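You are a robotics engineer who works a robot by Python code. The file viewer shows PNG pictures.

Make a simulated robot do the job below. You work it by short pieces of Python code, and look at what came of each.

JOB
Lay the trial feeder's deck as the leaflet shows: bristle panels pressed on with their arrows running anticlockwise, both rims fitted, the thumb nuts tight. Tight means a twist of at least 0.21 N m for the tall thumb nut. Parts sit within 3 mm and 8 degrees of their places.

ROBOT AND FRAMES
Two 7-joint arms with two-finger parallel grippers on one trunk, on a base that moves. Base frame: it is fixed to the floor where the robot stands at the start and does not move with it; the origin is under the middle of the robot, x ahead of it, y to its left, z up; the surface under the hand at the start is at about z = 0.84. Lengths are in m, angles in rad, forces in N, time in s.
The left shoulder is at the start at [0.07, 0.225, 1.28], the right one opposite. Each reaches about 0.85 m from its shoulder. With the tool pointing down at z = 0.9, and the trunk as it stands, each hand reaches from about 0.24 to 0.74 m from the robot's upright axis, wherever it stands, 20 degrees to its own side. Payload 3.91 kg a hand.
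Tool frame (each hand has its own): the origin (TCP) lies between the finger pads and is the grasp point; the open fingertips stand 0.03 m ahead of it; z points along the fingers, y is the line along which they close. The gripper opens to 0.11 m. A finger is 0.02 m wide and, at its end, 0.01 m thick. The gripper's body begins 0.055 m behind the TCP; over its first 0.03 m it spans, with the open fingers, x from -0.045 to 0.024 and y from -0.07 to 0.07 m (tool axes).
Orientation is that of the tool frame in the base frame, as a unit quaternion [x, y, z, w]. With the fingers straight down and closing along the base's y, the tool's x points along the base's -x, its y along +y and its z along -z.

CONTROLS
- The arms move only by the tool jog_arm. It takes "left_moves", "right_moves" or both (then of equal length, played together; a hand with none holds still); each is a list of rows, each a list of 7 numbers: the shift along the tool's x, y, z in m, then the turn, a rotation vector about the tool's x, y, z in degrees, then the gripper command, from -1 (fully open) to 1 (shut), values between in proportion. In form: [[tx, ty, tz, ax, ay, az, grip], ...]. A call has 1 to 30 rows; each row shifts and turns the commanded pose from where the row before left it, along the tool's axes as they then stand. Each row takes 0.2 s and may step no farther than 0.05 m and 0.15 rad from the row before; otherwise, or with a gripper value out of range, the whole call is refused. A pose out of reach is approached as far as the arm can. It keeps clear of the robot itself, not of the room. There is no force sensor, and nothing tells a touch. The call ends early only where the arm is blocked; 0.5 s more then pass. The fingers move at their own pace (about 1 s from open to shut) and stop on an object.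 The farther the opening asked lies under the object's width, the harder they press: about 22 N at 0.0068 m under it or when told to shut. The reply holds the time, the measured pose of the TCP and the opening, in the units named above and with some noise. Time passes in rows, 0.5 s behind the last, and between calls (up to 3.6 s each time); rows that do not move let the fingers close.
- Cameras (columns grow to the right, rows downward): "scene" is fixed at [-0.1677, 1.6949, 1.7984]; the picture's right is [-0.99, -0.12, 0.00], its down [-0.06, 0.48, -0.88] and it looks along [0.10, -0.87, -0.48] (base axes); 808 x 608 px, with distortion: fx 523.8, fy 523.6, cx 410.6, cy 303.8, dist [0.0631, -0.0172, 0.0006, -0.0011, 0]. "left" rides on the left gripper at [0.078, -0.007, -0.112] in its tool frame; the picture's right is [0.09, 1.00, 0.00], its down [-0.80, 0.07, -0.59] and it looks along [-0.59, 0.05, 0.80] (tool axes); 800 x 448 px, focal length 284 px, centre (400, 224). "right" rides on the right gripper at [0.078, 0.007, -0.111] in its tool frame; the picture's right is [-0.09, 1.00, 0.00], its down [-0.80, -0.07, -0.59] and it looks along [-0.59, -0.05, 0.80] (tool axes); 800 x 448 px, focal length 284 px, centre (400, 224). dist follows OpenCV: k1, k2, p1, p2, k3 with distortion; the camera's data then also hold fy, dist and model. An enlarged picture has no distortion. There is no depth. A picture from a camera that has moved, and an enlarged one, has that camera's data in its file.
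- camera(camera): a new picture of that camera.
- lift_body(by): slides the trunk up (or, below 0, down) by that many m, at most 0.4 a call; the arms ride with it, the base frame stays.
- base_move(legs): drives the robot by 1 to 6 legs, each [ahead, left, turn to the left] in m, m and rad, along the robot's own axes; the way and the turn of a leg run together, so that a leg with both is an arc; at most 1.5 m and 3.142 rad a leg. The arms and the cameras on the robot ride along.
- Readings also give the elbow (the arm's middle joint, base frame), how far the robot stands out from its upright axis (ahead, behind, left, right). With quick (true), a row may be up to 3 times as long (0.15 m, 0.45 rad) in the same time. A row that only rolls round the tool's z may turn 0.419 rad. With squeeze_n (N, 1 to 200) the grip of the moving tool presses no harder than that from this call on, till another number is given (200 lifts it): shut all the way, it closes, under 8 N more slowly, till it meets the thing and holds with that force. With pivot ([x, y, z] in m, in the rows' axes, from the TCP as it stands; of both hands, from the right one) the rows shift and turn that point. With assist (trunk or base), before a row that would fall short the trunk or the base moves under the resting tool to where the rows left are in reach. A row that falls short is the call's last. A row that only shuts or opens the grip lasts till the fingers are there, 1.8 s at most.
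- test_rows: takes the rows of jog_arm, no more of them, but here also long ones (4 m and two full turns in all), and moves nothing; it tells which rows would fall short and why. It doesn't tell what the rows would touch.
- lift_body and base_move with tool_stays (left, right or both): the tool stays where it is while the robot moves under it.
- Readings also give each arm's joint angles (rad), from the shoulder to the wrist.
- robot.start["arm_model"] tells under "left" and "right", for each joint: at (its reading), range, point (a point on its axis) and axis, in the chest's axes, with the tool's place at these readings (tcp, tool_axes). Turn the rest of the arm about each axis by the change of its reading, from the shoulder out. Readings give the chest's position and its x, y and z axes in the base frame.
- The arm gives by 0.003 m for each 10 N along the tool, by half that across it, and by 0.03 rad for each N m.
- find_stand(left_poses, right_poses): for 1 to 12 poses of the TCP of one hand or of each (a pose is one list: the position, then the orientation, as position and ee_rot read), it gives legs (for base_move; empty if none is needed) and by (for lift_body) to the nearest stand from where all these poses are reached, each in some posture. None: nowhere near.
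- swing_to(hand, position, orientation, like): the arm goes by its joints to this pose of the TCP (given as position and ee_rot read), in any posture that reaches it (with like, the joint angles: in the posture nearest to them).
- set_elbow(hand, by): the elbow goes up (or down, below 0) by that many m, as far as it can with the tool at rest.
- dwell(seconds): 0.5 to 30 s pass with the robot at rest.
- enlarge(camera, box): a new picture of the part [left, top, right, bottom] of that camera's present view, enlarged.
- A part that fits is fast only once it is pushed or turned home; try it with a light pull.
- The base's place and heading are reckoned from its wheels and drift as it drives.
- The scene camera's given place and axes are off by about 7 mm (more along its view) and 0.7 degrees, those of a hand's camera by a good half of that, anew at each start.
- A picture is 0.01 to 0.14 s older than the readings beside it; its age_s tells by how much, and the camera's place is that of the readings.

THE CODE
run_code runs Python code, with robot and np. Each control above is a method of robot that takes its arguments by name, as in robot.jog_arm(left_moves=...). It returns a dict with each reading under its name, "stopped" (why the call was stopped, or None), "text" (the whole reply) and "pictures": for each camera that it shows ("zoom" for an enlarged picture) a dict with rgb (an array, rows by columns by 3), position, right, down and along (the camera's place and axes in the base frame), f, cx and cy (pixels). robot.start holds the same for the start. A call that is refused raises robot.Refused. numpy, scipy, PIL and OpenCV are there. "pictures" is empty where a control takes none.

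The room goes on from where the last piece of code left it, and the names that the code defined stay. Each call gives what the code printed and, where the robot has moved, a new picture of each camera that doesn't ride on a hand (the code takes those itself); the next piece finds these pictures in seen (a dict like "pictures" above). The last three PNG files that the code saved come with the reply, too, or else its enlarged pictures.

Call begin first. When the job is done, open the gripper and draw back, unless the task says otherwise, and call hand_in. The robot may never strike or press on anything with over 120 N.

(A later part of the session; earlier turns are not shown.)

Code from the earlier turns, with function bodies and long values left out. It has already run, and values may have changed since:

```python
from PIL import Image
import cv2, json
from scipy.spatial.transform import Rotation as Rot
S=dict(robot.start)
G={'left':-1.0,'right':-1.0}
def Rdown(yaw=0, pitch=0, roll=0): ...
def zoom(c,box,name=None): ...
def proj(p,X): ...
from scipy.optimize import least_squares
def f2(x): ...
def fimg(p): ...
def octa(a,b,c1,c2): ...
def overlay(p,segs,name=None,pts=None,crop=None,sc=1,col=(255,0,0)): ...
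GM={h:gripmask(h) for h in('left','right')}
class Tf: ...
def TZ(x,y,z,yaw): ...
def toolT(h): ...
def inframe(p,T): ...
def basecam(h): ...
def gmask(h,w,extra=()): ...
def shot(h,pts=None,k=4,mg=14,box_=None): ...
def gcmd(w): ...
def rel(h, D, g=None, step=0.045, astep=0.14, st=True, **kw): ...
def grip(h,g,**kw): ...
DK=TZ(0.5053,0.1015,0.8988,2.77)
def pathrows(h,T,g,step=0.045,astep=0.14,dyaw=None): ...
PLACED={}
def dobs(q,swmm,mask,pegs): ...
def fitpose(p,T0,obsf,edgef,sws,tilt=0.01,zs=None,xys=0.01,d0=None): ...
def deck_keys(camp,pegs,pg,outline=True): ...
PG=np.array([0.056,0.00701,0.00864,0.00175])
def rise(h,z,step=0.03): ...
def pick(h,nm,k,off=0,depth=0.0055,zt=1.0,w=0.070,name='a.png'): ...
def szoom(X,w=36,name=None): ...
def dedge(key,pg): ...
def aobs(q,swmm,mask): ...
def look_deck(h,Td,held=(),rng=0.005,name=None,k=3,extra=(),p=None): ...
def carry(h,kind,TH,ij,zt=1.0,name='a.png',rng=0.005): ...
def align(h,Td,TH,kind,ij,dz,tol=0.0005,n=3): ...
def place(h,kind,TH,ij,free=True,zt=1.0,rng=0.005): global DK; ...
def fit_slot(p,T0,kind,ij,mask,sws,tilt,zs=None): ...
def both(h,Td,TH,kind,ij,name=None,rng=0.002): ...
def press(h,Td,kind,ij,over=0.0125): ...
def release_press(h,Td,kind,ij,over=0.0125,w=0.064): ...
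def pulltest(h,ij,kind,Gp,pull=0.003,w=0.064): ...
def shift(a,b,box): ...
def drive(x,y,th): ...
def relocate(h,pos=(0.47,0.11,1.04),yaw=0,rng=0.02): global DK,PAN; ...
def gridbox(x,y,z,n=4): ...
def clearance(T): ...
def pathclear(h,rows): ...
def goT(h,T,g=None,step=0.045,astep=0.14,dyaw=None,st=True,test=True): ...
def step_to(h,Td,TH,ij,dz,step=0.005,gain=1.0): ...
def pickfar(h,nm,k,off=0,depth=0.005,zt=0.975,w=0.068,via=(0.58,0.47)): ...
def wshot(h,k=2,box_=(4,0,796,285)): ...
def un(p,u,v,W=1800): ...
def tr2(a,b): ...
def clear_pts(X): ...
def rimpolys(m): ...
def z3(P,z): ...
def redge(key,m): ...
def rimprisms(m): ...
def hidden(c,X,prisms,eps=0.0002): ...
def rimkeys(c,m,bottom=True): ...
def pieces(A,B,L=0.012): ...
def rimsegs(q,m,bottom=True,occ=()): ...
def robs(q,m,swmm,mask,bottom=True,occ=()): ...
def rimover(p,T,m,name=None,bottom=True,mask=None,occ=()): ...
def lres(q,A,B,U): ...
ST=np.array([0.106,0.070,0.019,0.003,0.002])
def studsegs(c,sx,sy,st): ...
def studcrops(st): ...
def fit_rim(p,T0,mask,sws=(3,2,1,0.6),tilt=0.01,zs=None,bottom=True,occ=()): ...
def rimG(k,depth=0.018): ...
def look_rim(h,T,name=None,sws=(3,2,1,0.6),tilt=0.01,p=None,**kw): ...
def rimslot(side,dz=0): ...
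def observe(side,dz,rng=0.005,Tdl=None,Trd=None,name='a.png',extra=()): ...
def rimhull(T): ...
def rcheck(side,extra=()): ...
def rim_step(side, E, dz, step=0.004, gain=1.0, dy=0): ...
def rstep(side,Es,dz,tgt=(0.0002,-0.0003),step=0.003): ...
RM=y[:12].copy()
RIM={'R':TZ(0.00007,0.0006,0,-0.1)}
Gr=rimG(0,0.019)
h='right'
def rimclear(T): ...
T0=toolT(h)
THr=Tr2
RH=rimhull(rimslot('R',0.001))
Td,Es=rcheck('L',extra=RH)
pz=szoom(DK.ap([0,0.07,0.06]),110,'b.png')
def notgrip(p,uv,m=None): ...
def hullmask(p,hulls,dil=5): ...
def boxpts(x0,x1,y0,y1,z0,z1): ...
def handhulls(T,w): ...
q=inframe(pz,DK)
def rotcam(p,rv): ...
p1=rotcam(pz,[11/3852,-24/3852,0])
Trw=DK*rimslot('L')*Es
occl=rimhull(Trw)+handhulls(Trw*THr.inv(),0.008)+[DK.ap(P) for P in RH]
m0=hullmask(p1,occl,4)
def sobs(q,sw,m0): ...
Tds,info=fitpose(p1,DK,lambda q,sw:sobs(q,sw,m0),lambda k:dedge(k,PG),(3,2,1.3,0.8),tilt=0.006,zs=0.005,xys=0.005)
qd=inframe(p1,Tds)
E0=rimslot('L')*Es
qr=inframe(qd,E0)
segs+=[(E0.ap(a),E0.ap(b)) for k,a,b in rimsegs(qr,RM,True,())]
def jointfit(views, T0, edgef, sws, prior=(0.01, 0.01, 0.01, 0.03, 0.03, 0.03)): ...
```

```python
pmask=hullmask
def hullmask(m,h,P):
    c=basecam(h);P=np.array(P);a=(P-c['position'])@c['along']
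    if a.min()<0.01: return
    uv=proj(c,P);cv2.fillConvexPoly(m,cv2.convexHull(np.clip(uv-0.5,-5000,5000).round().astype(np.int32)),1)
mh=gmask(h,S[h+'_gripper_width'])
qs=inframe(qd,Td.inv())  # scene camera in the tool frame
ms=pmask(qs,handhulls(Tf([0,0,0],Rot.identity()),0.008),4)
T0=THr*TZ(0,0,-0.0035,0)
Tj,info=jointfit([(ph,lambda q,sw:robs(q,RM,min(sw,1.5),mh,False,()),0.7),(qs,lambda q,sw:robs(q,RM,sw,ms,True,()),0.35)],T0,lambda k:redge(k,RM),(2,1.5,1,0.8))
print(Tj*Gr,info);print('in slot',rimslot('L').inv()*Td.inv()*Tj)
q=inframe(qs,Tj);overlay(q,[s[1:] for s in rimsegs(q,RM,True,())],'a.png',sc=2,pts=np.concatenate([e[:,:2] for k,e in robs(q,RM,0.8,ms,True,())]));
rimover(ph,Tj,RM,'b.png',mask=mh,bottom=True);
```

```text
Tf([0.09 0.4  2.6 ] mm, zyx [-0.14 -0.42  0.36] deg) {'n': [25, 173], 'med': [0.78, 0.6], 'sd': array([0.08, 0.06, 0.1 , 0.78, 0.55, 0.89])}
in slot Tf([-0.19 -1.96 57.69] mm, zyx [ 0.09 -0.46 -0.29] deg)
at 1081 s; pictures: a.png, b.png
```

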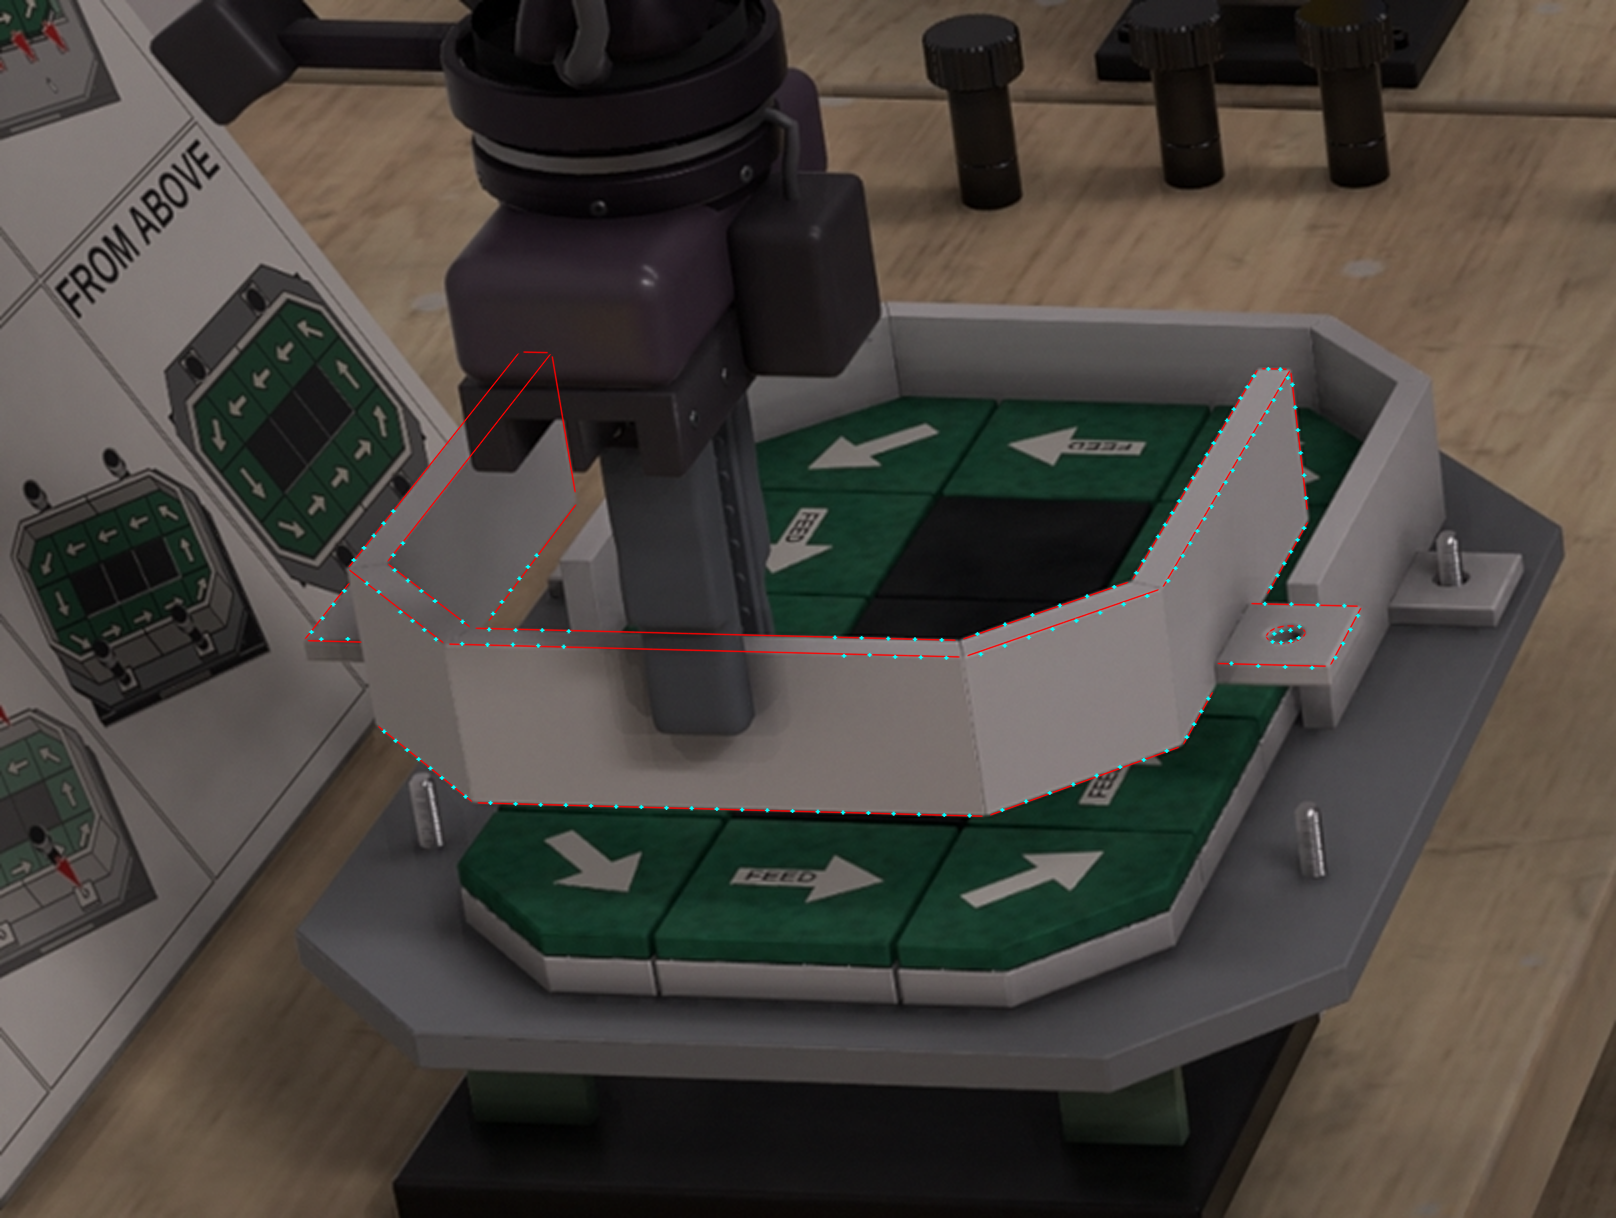

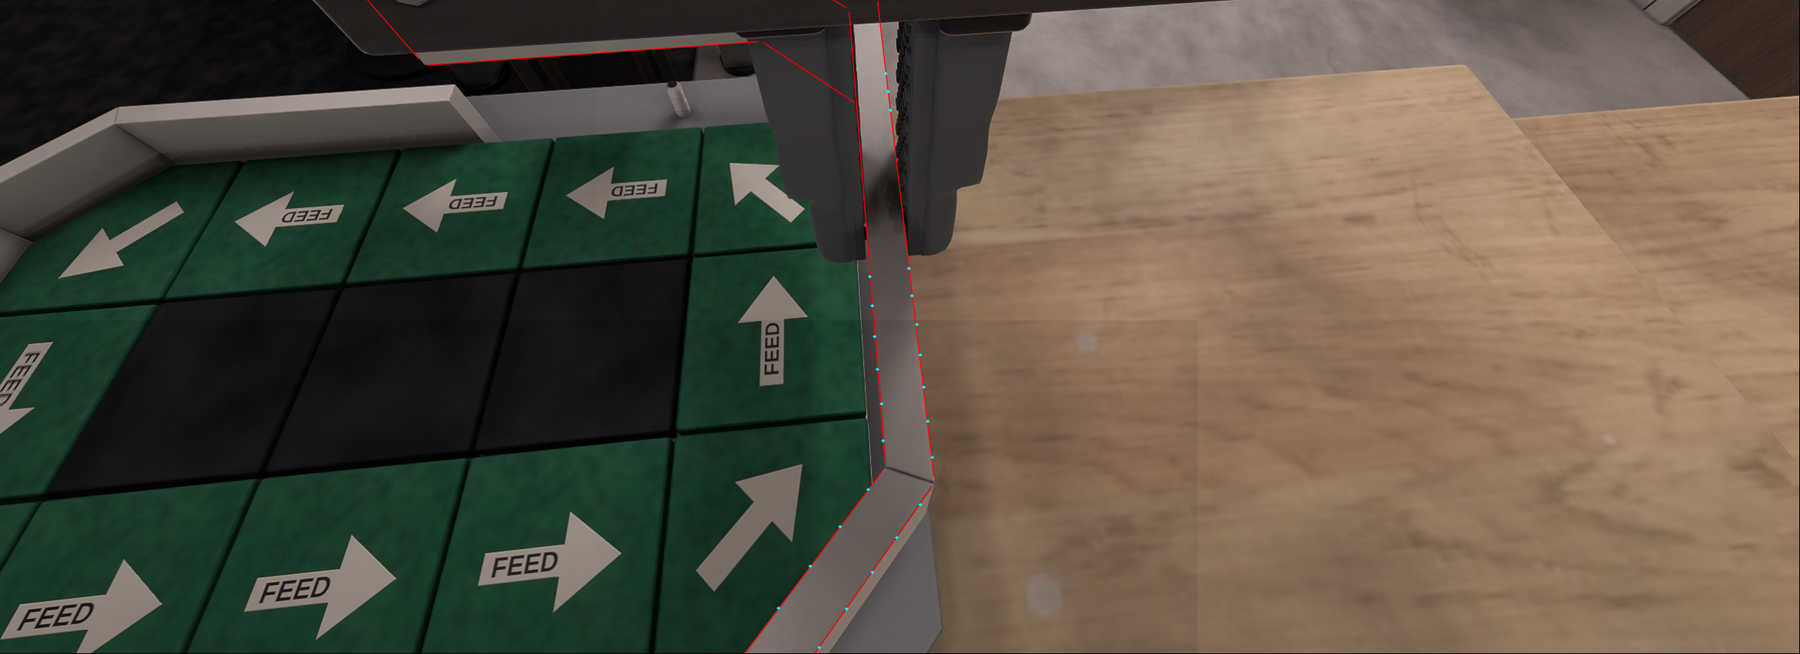

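```python
THr=Tj;QD=qd  # scene camera in the deck frame (zoom picture geometry)
Es=rimslot('L').inv()*Td.inv()*THr
tg=TZ(0,-0.002,0.045,0)
rel(h,THr*Es.inv()*tg*THr.inv(),step=0.004)
Td,Es=rcheck('L',extra=RH)
tg=TZ(0,-0.0018,0.025,0)
rstep('L',Es,0.025,tgt=(0,-0.0018))
Td,Es=rcheck('L',extra=RH)
def sview(name=None,T=None):
    p=szoom(DK.ap([0,0.07,0.06]),110);q=dict(QD);q['rgb']=p['rgb'];q.pop('f32',None)
    for k in list(q):
        if k not in p and k not in('position','right','down','along'): q.pop(k)
    return q
qd=sview()
E0=rimslot('L')*Es;qr=inframe(qd,E0)
overlay(qr,[s[1:] for s in rimsegs(qr,RM,True,())],'a.png',sc=2);
```

```text
right camera: rim in slot Tf([ 1.07 -1.88 45.09] mm, zyx [-0.47 -0.03 -0.05] deg) 201 1.0
 right camera: rim in slot Tf([-0.13 -1.42 24.95] mm, zyx [ 0.04  0.02 -0.11] deg) 179 1.0
at 1085 s; pictures: scene, a.png
```

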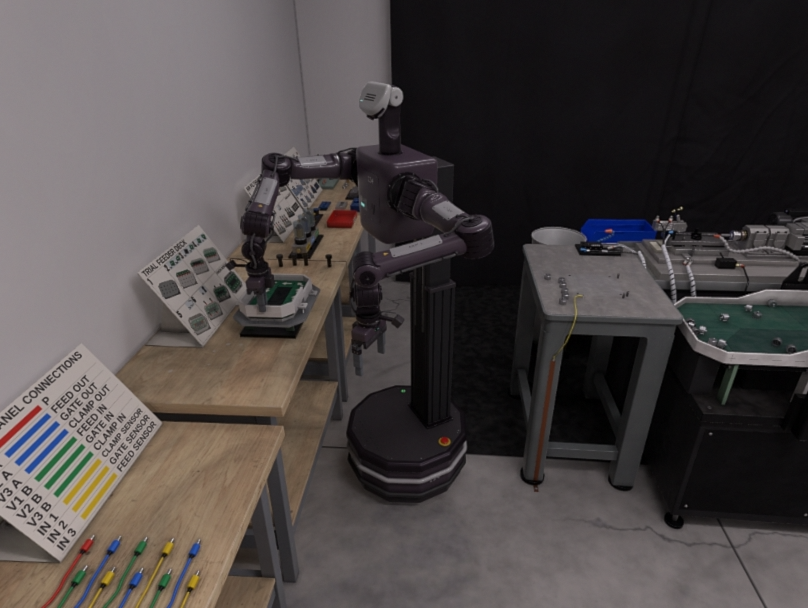

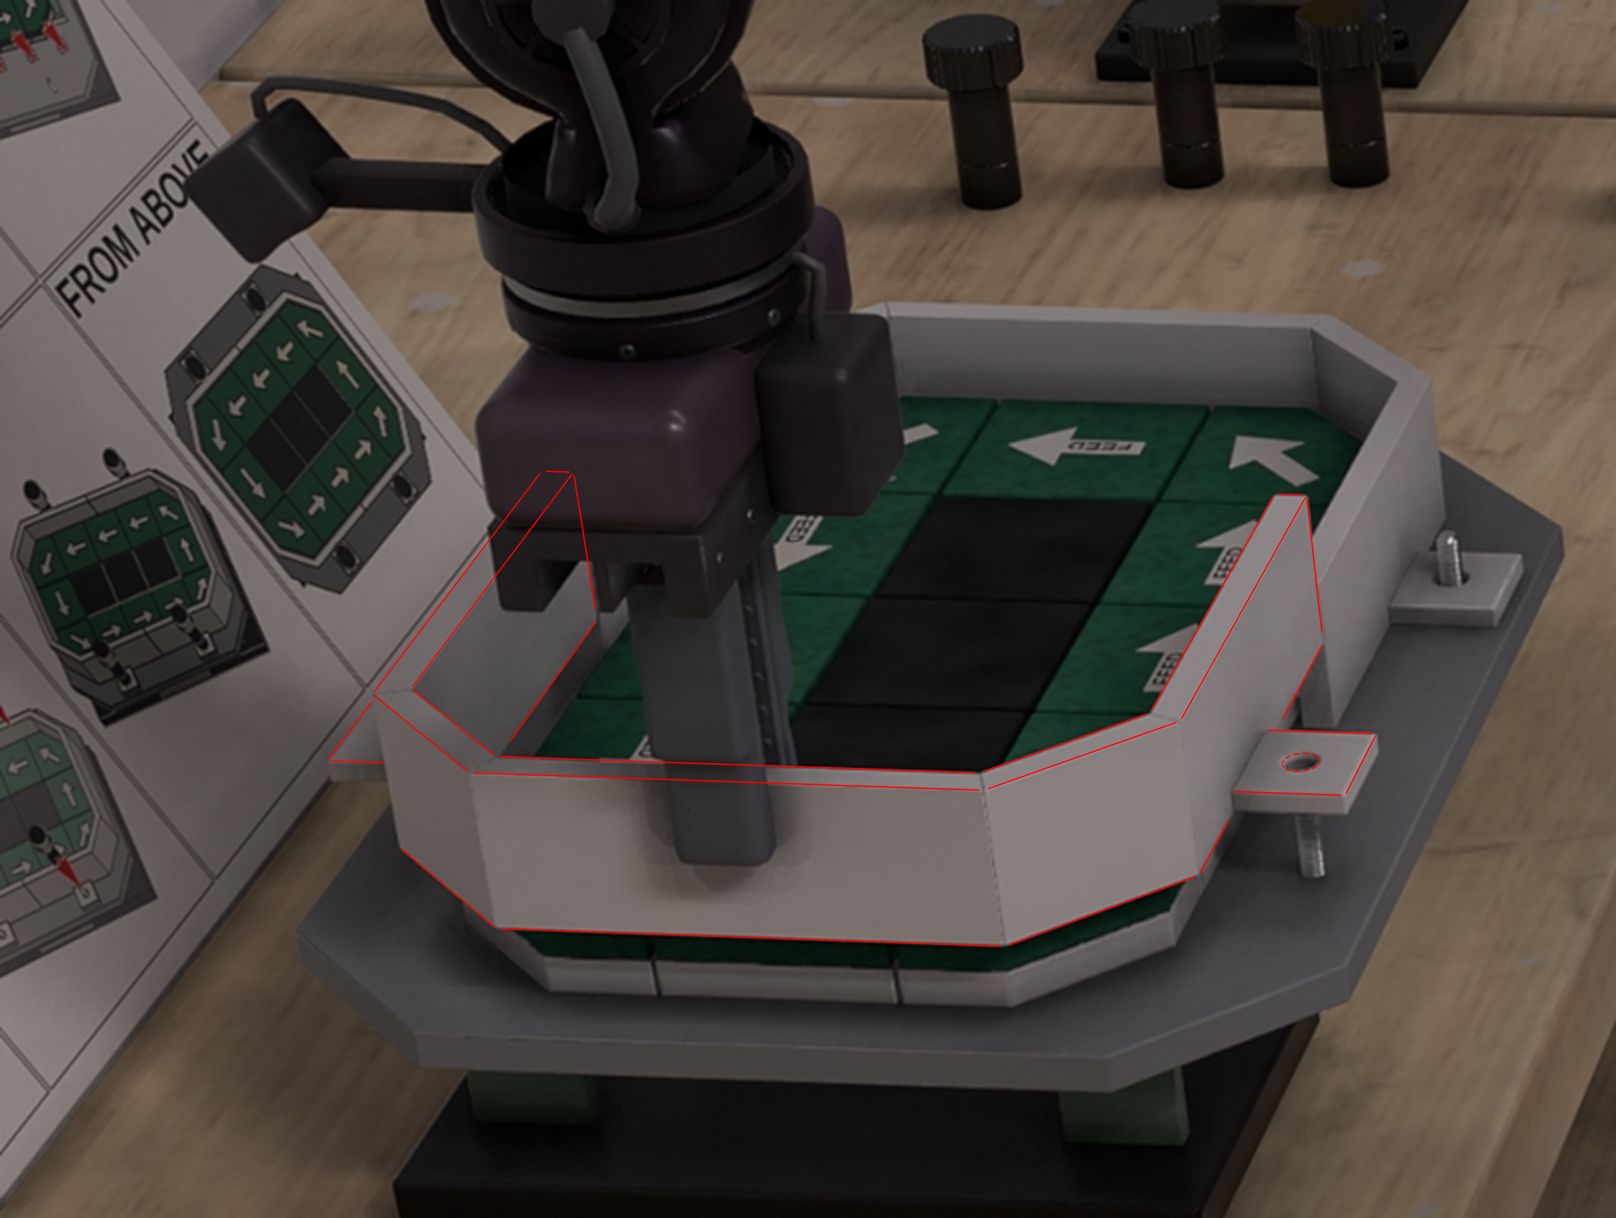

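```python
rstep('L',Es,0.0205,tgt=(0,-0.0003))
Td,Es=rcheck('L',extra=RH)
if abs(Es.p[0])>0.0006 or abs(Es.p[1]+0.0003)>0.0006:
    rstep('L',Es,0.0203,tgt=(0,-0.0003));Td,Es=rcheck('L',extra=RH)
rstep('L',Es,0.015,tgt=(0,-0.0003),step=0.002)
Td,Es=rcheck('L',extra=RH)
qd=sview()
E0=rimslot('L')*Es;qr=inframe(qd,E0)
overlay(qr,[s[1:] for s in rimsegs(qr,RM,True,())],'a.png',sc=2);
```

```text
right camera: rim in slot Tf([ 0.19 -0.1  21.39] mm, zyx [ 0.04  0.02 -0.09] deg) 183 0.98
 right camera: rim in slot Tf([ 0.39 -0.29 14.35] mm, zyx [ 0.05  0.03 -0.08] deg) 178 0.98
at 1088 s; pictures: scene, a.png
```

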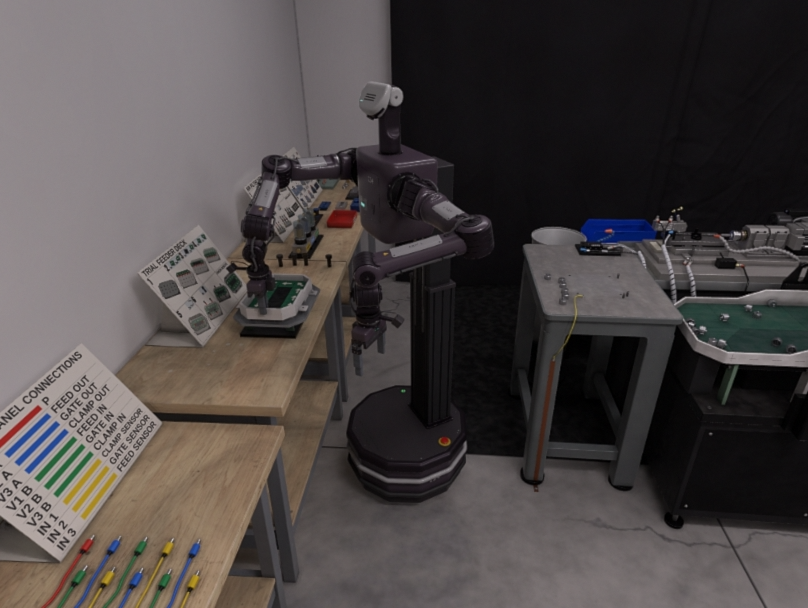

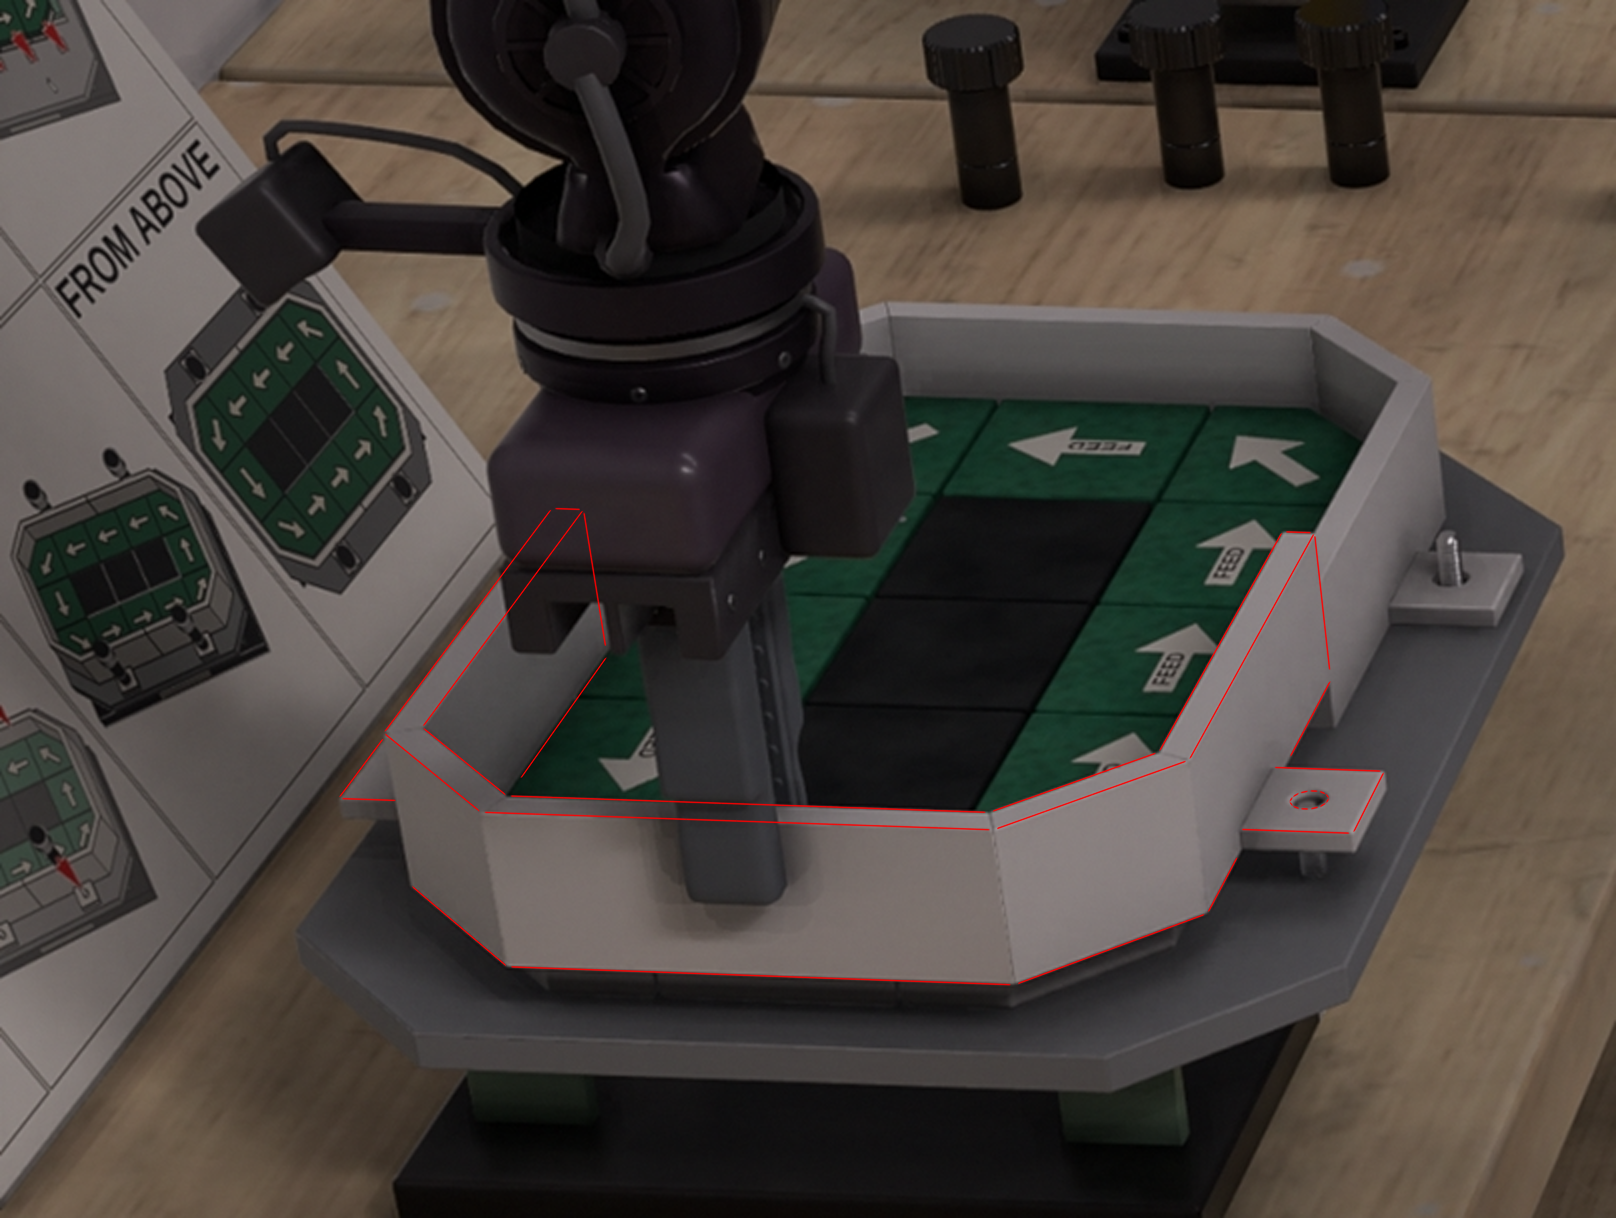

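```python
rstep('L',Es,0.008,tgt=(0,-0.0003),step=0.002)
Td,Es=rcheck('L',extra=RH)
rstep('L',Es,0.0015,tgt=(0,-0.0003),step=0.002)
Td,Es=rcheck('L',extra=RH)
qd=sview()
E0=rimslot('L')*Es;qr=inframe(qd,E0)
overlay(qr,[s[1:] for s in rimsegs(qr,RM,True,())],'a.png',sc=2);
```

```text
right camera: rim in slot Tf([-0.08 -0.    8.35] mm, zyx [ 0.06  0.03 -0.08] deg) 163 0.99
 right camera: rim in slot Tf([-0.27 -0.49  1.33] mm, zyx [ 0.05  0.01 -0.07] deg) 137 0.99
at 1091 s; pictures: scene, a.png
```

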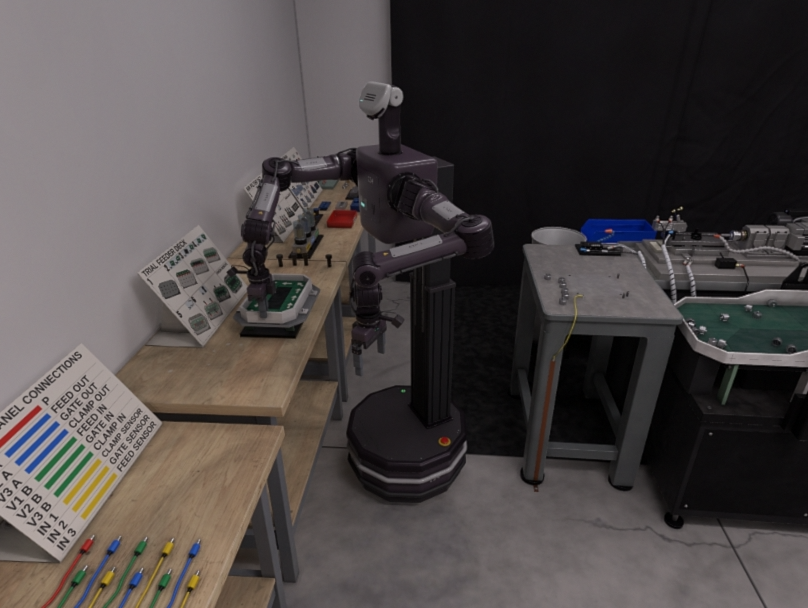

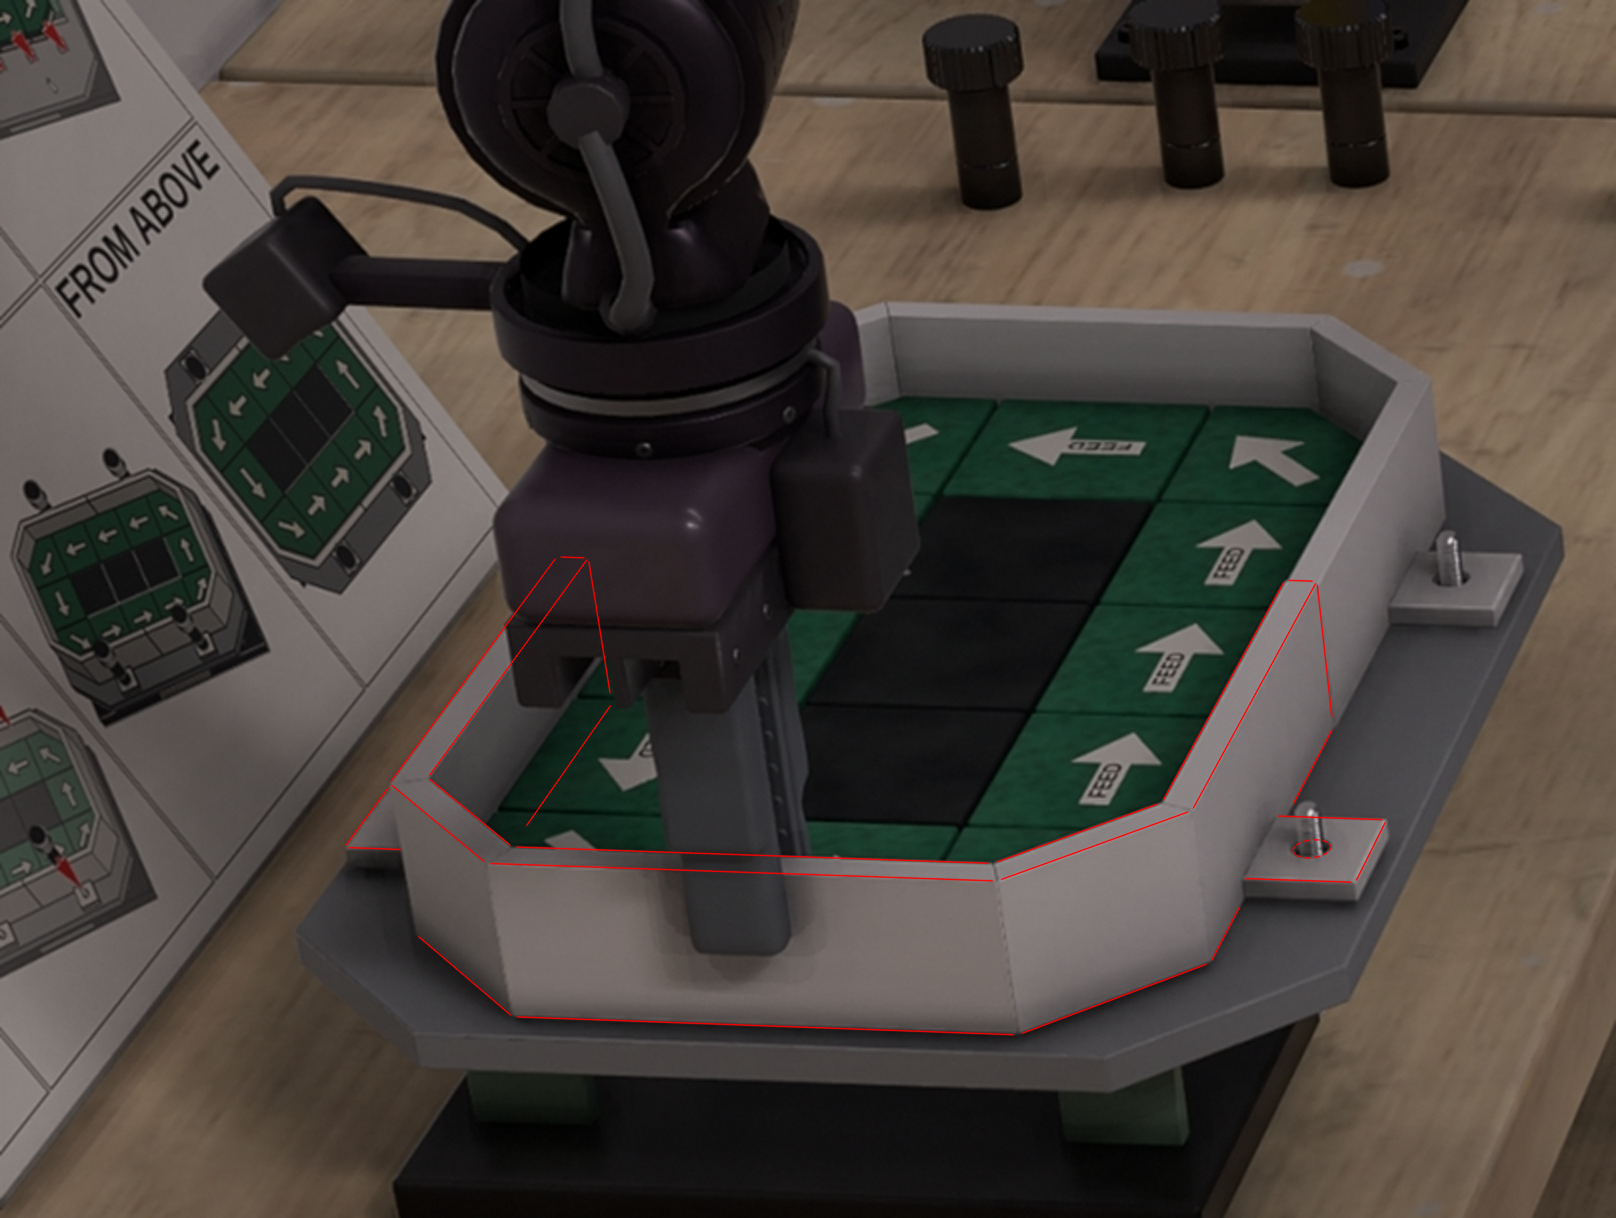

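```python
rel(h,Tf([0,0,0.0035],Rot.identity()),step=0.001)
Td,Es=rcheck('L',extra=RH)
rel(h,Tf([0,0,-0.0015],Rot.identity()),step=0.001)
print(grip(h,gcmd(0.022)))
rel(h,Tf([0,0,-0.035],Rot.identity()),step=0.008)
goT(h,Tf([0.50,0.17,1.06],Rdown(183)),step=0.03,g=gcmd(0.05))
RH=rimhull(rimslot('R',0.001))+rimhull(rimslot('L',0.001))
Td,info,p=look_deck(h,toolT(h).inv()*DK,rng=0.004,extra=RH);print(toolT(h)*Td,info)
T0=Td*rimslot('L')
occ=[(rimslot('L').inv().ap(np.c_[octa(0.0835,0.1395,0.03,0.03),np.zeros(8)])[:,:2],0,0.018)]
Tl,i2,p=look_rim(h,T0,'a.png',sws=(2,1,0.6),tilt=0.03,p=p,occ=occ,bottom=False)
RIM['L']=rimslot('L').inv()*Td.inv()*Tl;print(RIM,i2)
qd=sview();qr=inframe(qd,rimslot('L')*RIM['L'])
overlay(qr,[s[1:] for s in rimsegs(qr,RM,True,occ)],'b.png',sc=2);
```

```text
right camera: rim in slot Tf([ 0.05 -0.52  0.11] mm, zyx [ 0.02  0.01 -0.04] deg) 137 0.97
0.0223
Tf([508.33 102.97 898.34] mm, zyx [ 2.97 -0.05  0.03] deg) {'n': 270, 'inl': 0.99, 'med': 0.14, 'sd': array([0.02, 0.02, 0.04, 0.47, 0.61, 0.16]), 'arrow pts': 264}
{'R': Tf([0.07 0.6  0.  ] mm, zyx [-0.1  0.   0. ] deg), 'L': Tf([-0.02 -0.41  0.42] mm, zyx [-0.03  0.09  0.12] deg)} {'n': 81, 'inl': 1.0, 'med': 0.1, 'sd': array([0.07, 0.08, 0.2 , 2.68, 2.13, 1.03])}
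at 1098 s; pictures: scene, a.png, b.png
```

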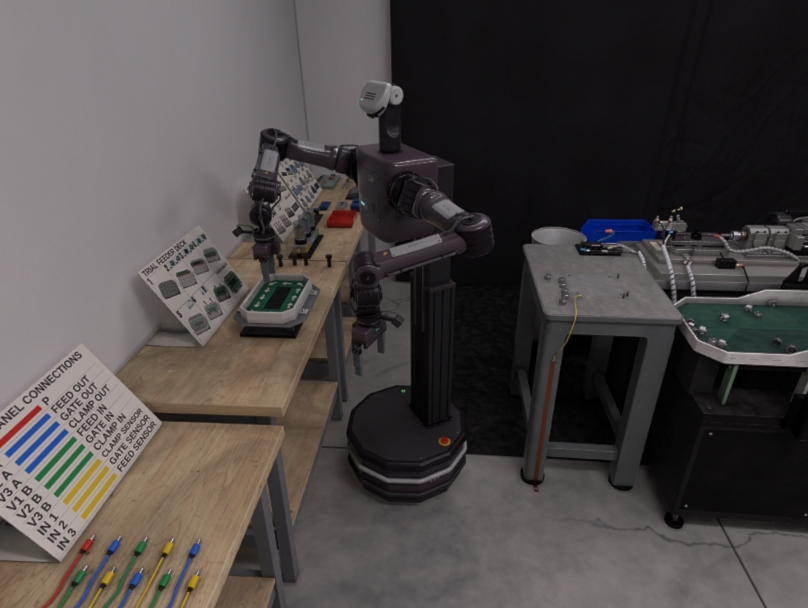

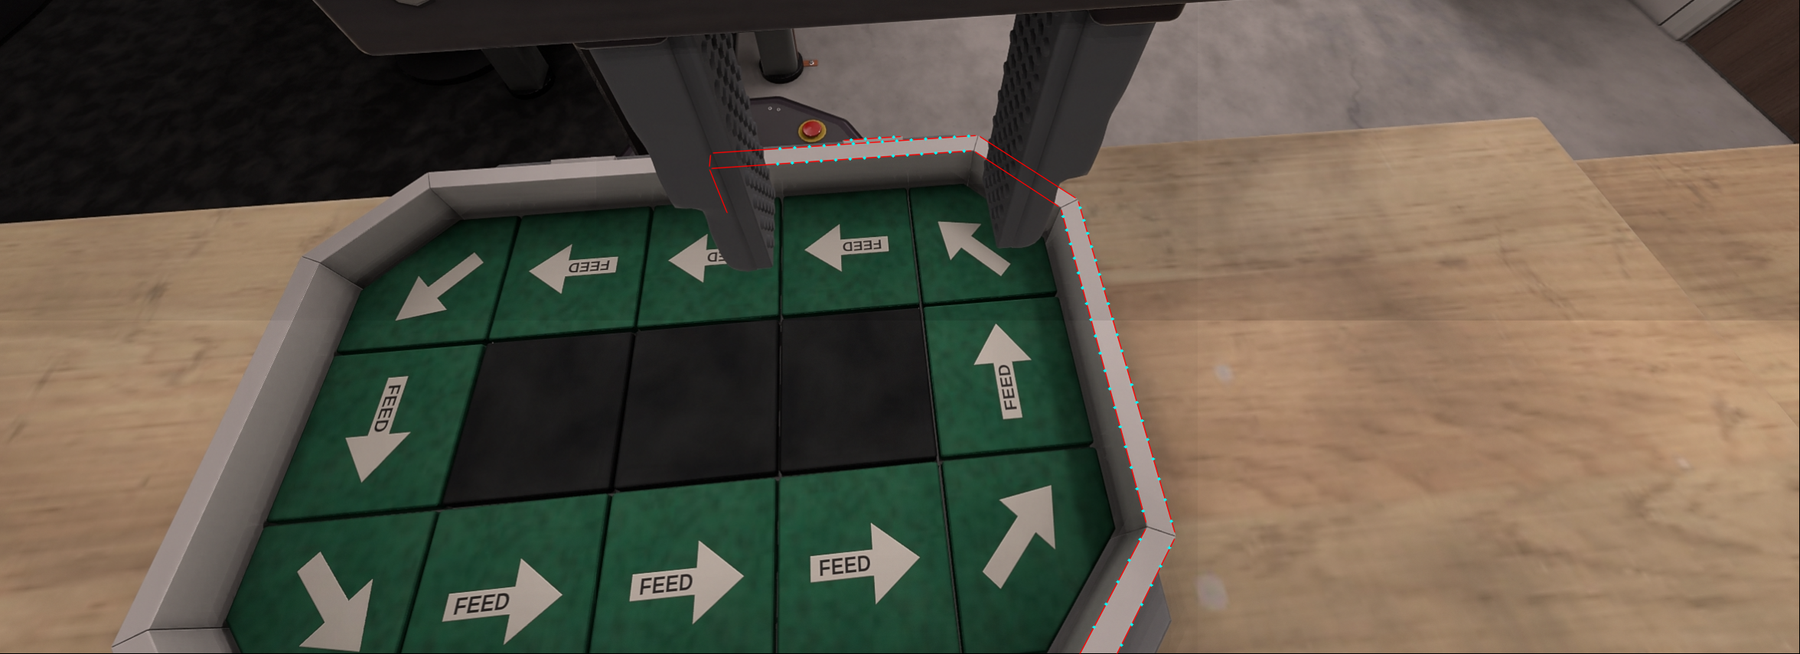

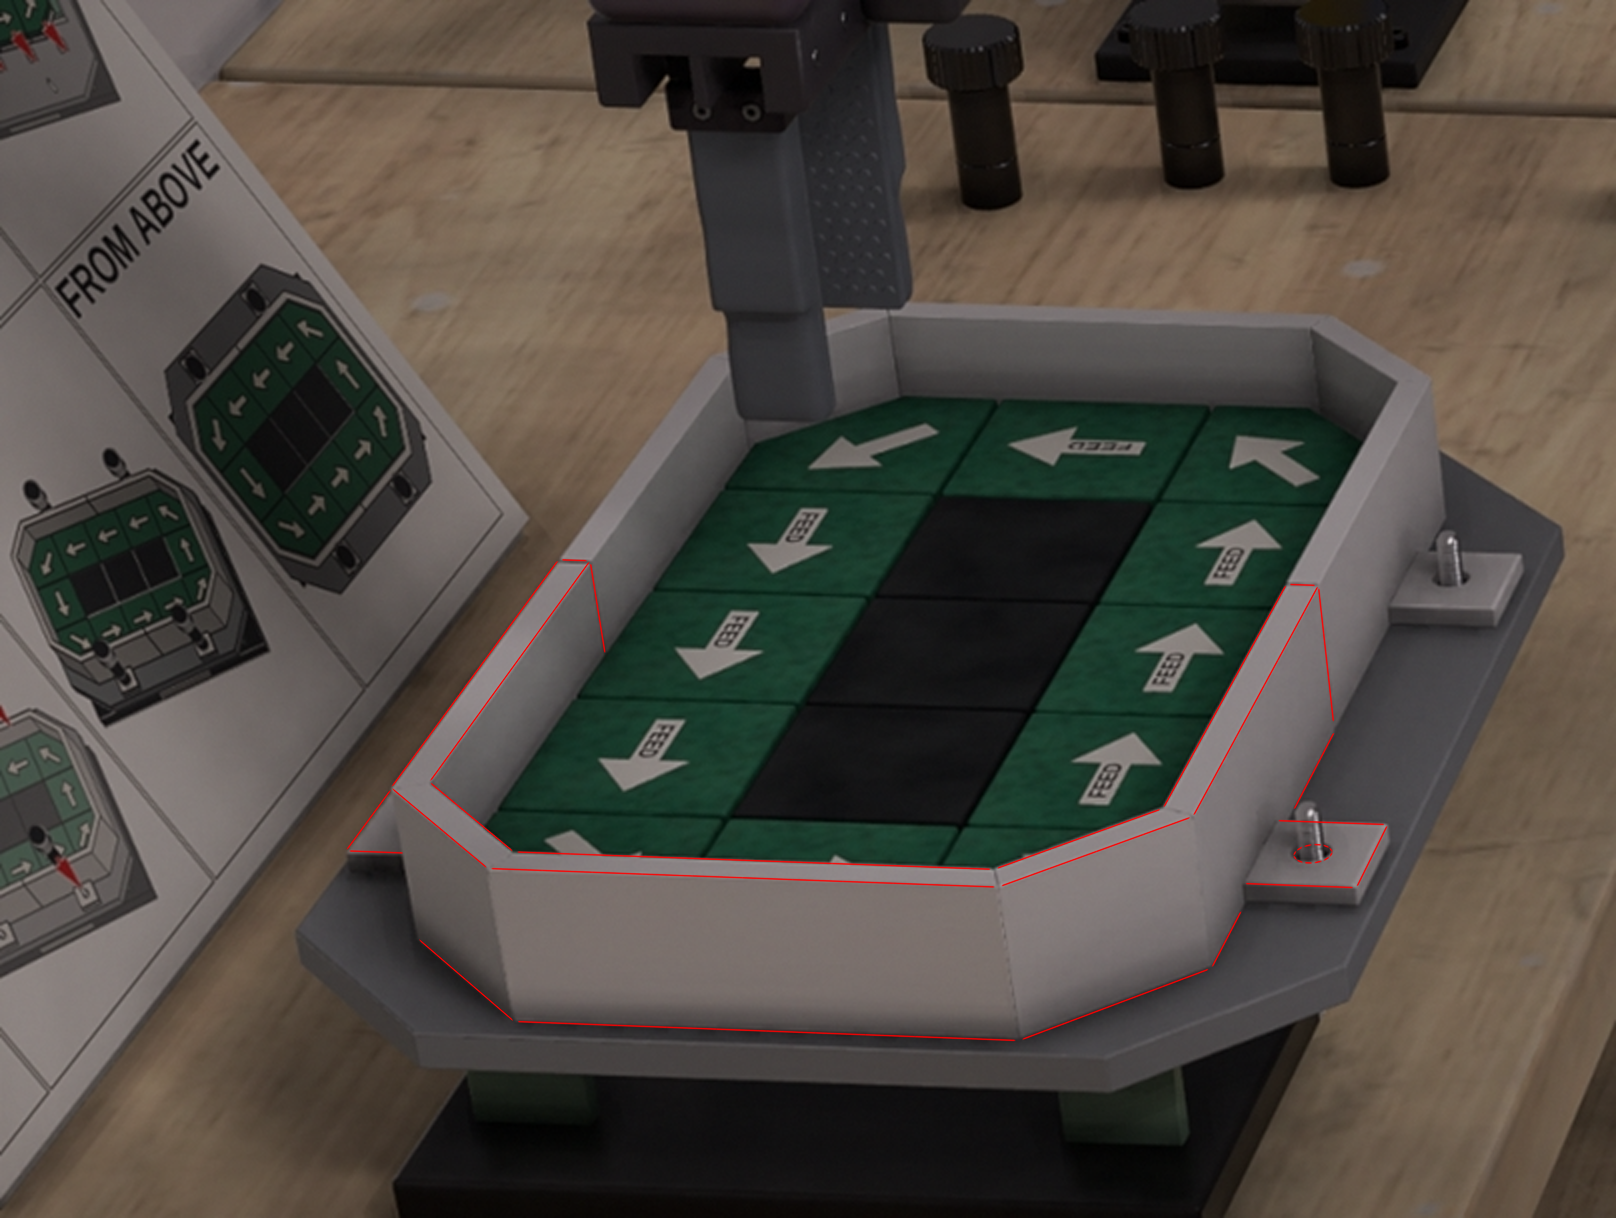

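```python
DK=TZ(*DK.p,2.85)
goT(h,Tf([0.50,-0.12,1.06],Rdown(200)),step=0.04)
goT(h,Tf([0.49,-0.27,1.0],Rdown(260)),step=0.04)
print(toolT(h),np.round(S['right_joint angles'],2))
pn1=wshot(h,3);Image.fromarray(pn1['rgb'][::-1,::-1]).resize((1980,int(pn1['rgb'].shape[0]*1980/pn1['rgb'].shape[1])),Image.LANCZOS).save('a.png')
zoom('scene',[150,255,250,345],'b.png');
szoom([0.44,-0.333,0.87],40,'c.png');
```

```text
Traceback (most recent call last):
  File "code119", line 3, in <module>
    goT(h,Tf([0.49,-0.27,1.0],Rdown(260)),step=0.04)
    ~~~^^^^^^^^^^^^^^^^^^^^^^^^^^^^^^^^^^^^^^^^^^^^^
  File "code64", line 32, in goT
    if 'every row' not in tx: raise Halt(tx)
                              ^^^^^^^^^^^^^^
Halt: right hand would fall short: row 1, 2, 3, 4, 5, 6, 7, 8 (row 1: joint 3, 5 at its end (1 is at the shoulder); short by 0.004 m and 0.017 rad; another posture of the arm reaches the last pose; with assist the robot looks for a place from which the rows are in reach)
at 1101 s; pictures: scene
```

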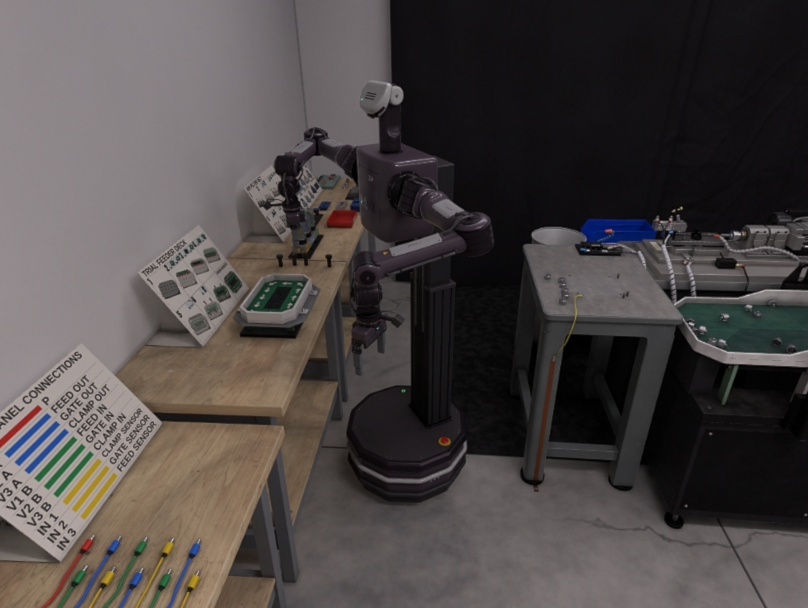

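```python
print(toolT(h),np.round(S['right_joint angles'],2),S['right_elbow'],S['chest position'],S['trunk travel left (down, up)'])
am=robot.start['arm_model']['right']
print(am if not isinstance(am,dict) else {k:(v if k!='joints' else [j['range'] for j in v]) for k,v in am.items()})
for T in [Tf([0.44,-0.333,0.91],Rdown(183)),Tf([0.44,-0.333,1.0],Rdown(183)),Tf([0.545,-0.338,0.91],Rdown(183)),Tf([0.49,-0.27,1.0],Rdown(200))]:
    rows=pathrows(h,T,G[h]);print(robot.test_rows(right_moves=rows)['text'])
```

```text
Tf([ 501.  -120.4 1059.9] mm, zyx [ 19.7    0.25 179.93] deg) [ 2.28  1.4  -2.29  2.39 -1.48  0.06 -0.36] [0.4692, -0.4042, 1.3523] [0.0725, -0.0482, 1.3191] [-0.815, 0.125]
{'at': [2.26998, 0.18623, -1.94168, 1.43414, -1.45962, 0.70215, 2.72847], 'range': [[-1.15192, 2.96706], [-0.40143, 2.56563], [-2.56563, 2.56563], [0.03491, 2.51327], [-1.46608, 1.46608], [-2.00713, 2.00713], [-3.00197, 3.00197]], 'point': [[0.0621, -0.1606, -0.0004], [0.0621, -0.2306, -0.0007], [0.1295, -0.2475, 0.0565], [0.2939, -0.2686, 0.1869], [0.4403, -0.0234, 0.1795], [0.4854, -0.0423, 0.1226], [0.486, -0.0419, 0.0676]], 'axis': [[0.0, -1.0, -0.0044], [0.6483, 0.0033, -0.7614], [0.7483, -0.188, 0.6362], [-0.553, 0.3529, 0.7547], [0.6913, -0.3111, 0.6521], [0.4008, 0.9161, 0.0122], [0.0125, 0.0078, -0.9999]], 'slides': [False, False, False, False, False, False, False], 'tcp': [0.4877, -0.0409, -0.0674], 'tool_axes': [[-0.9999, -0.0006, -0.0125], [-0.0007, 1.0, 0.0078], [0.0125, 0.0078, -0.9999]]}
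right hand would fall short: row 1, 2, 3, 4, 5, 6 (row 1: joint 3, 5 at its end (1 is at the shoulder); short by 0.022 m and 0.017 rad; another posture of the arm reaches the last pose; with assist the robot looks for a place from which the rows are in reach)
right hand would fall short: row 1, 2, 3, 4, 5, 6 (row 1: joint 3, 5 at its end (1 is at the shoulder); short by 0.023 m and 0.035 rad; another posture of the arm reaches the last pose; with assist the robot looks for a place from which the rows are in reach)
right hand would fall short: row 1, 2, 3, 4, 5, 6 (row 1: joint 3, 5 at its end (1 is at the shoulder); short by 0.019 m and 0.017 rad; another posture of the arm reaches the last pose; with assist the robot looks for a place from which the rows are in reach)
right hand would fall short: row 1, 2, 3, 4 (row 1: joint 3, 5 at its end (1 is at the shoulder); short by 0.023 m and 0.0 rad; another posture of the arm reaches the last pose; with assist the robot looks for a place from which the rows are in reach)
at 1101 s; pictures: scene
```

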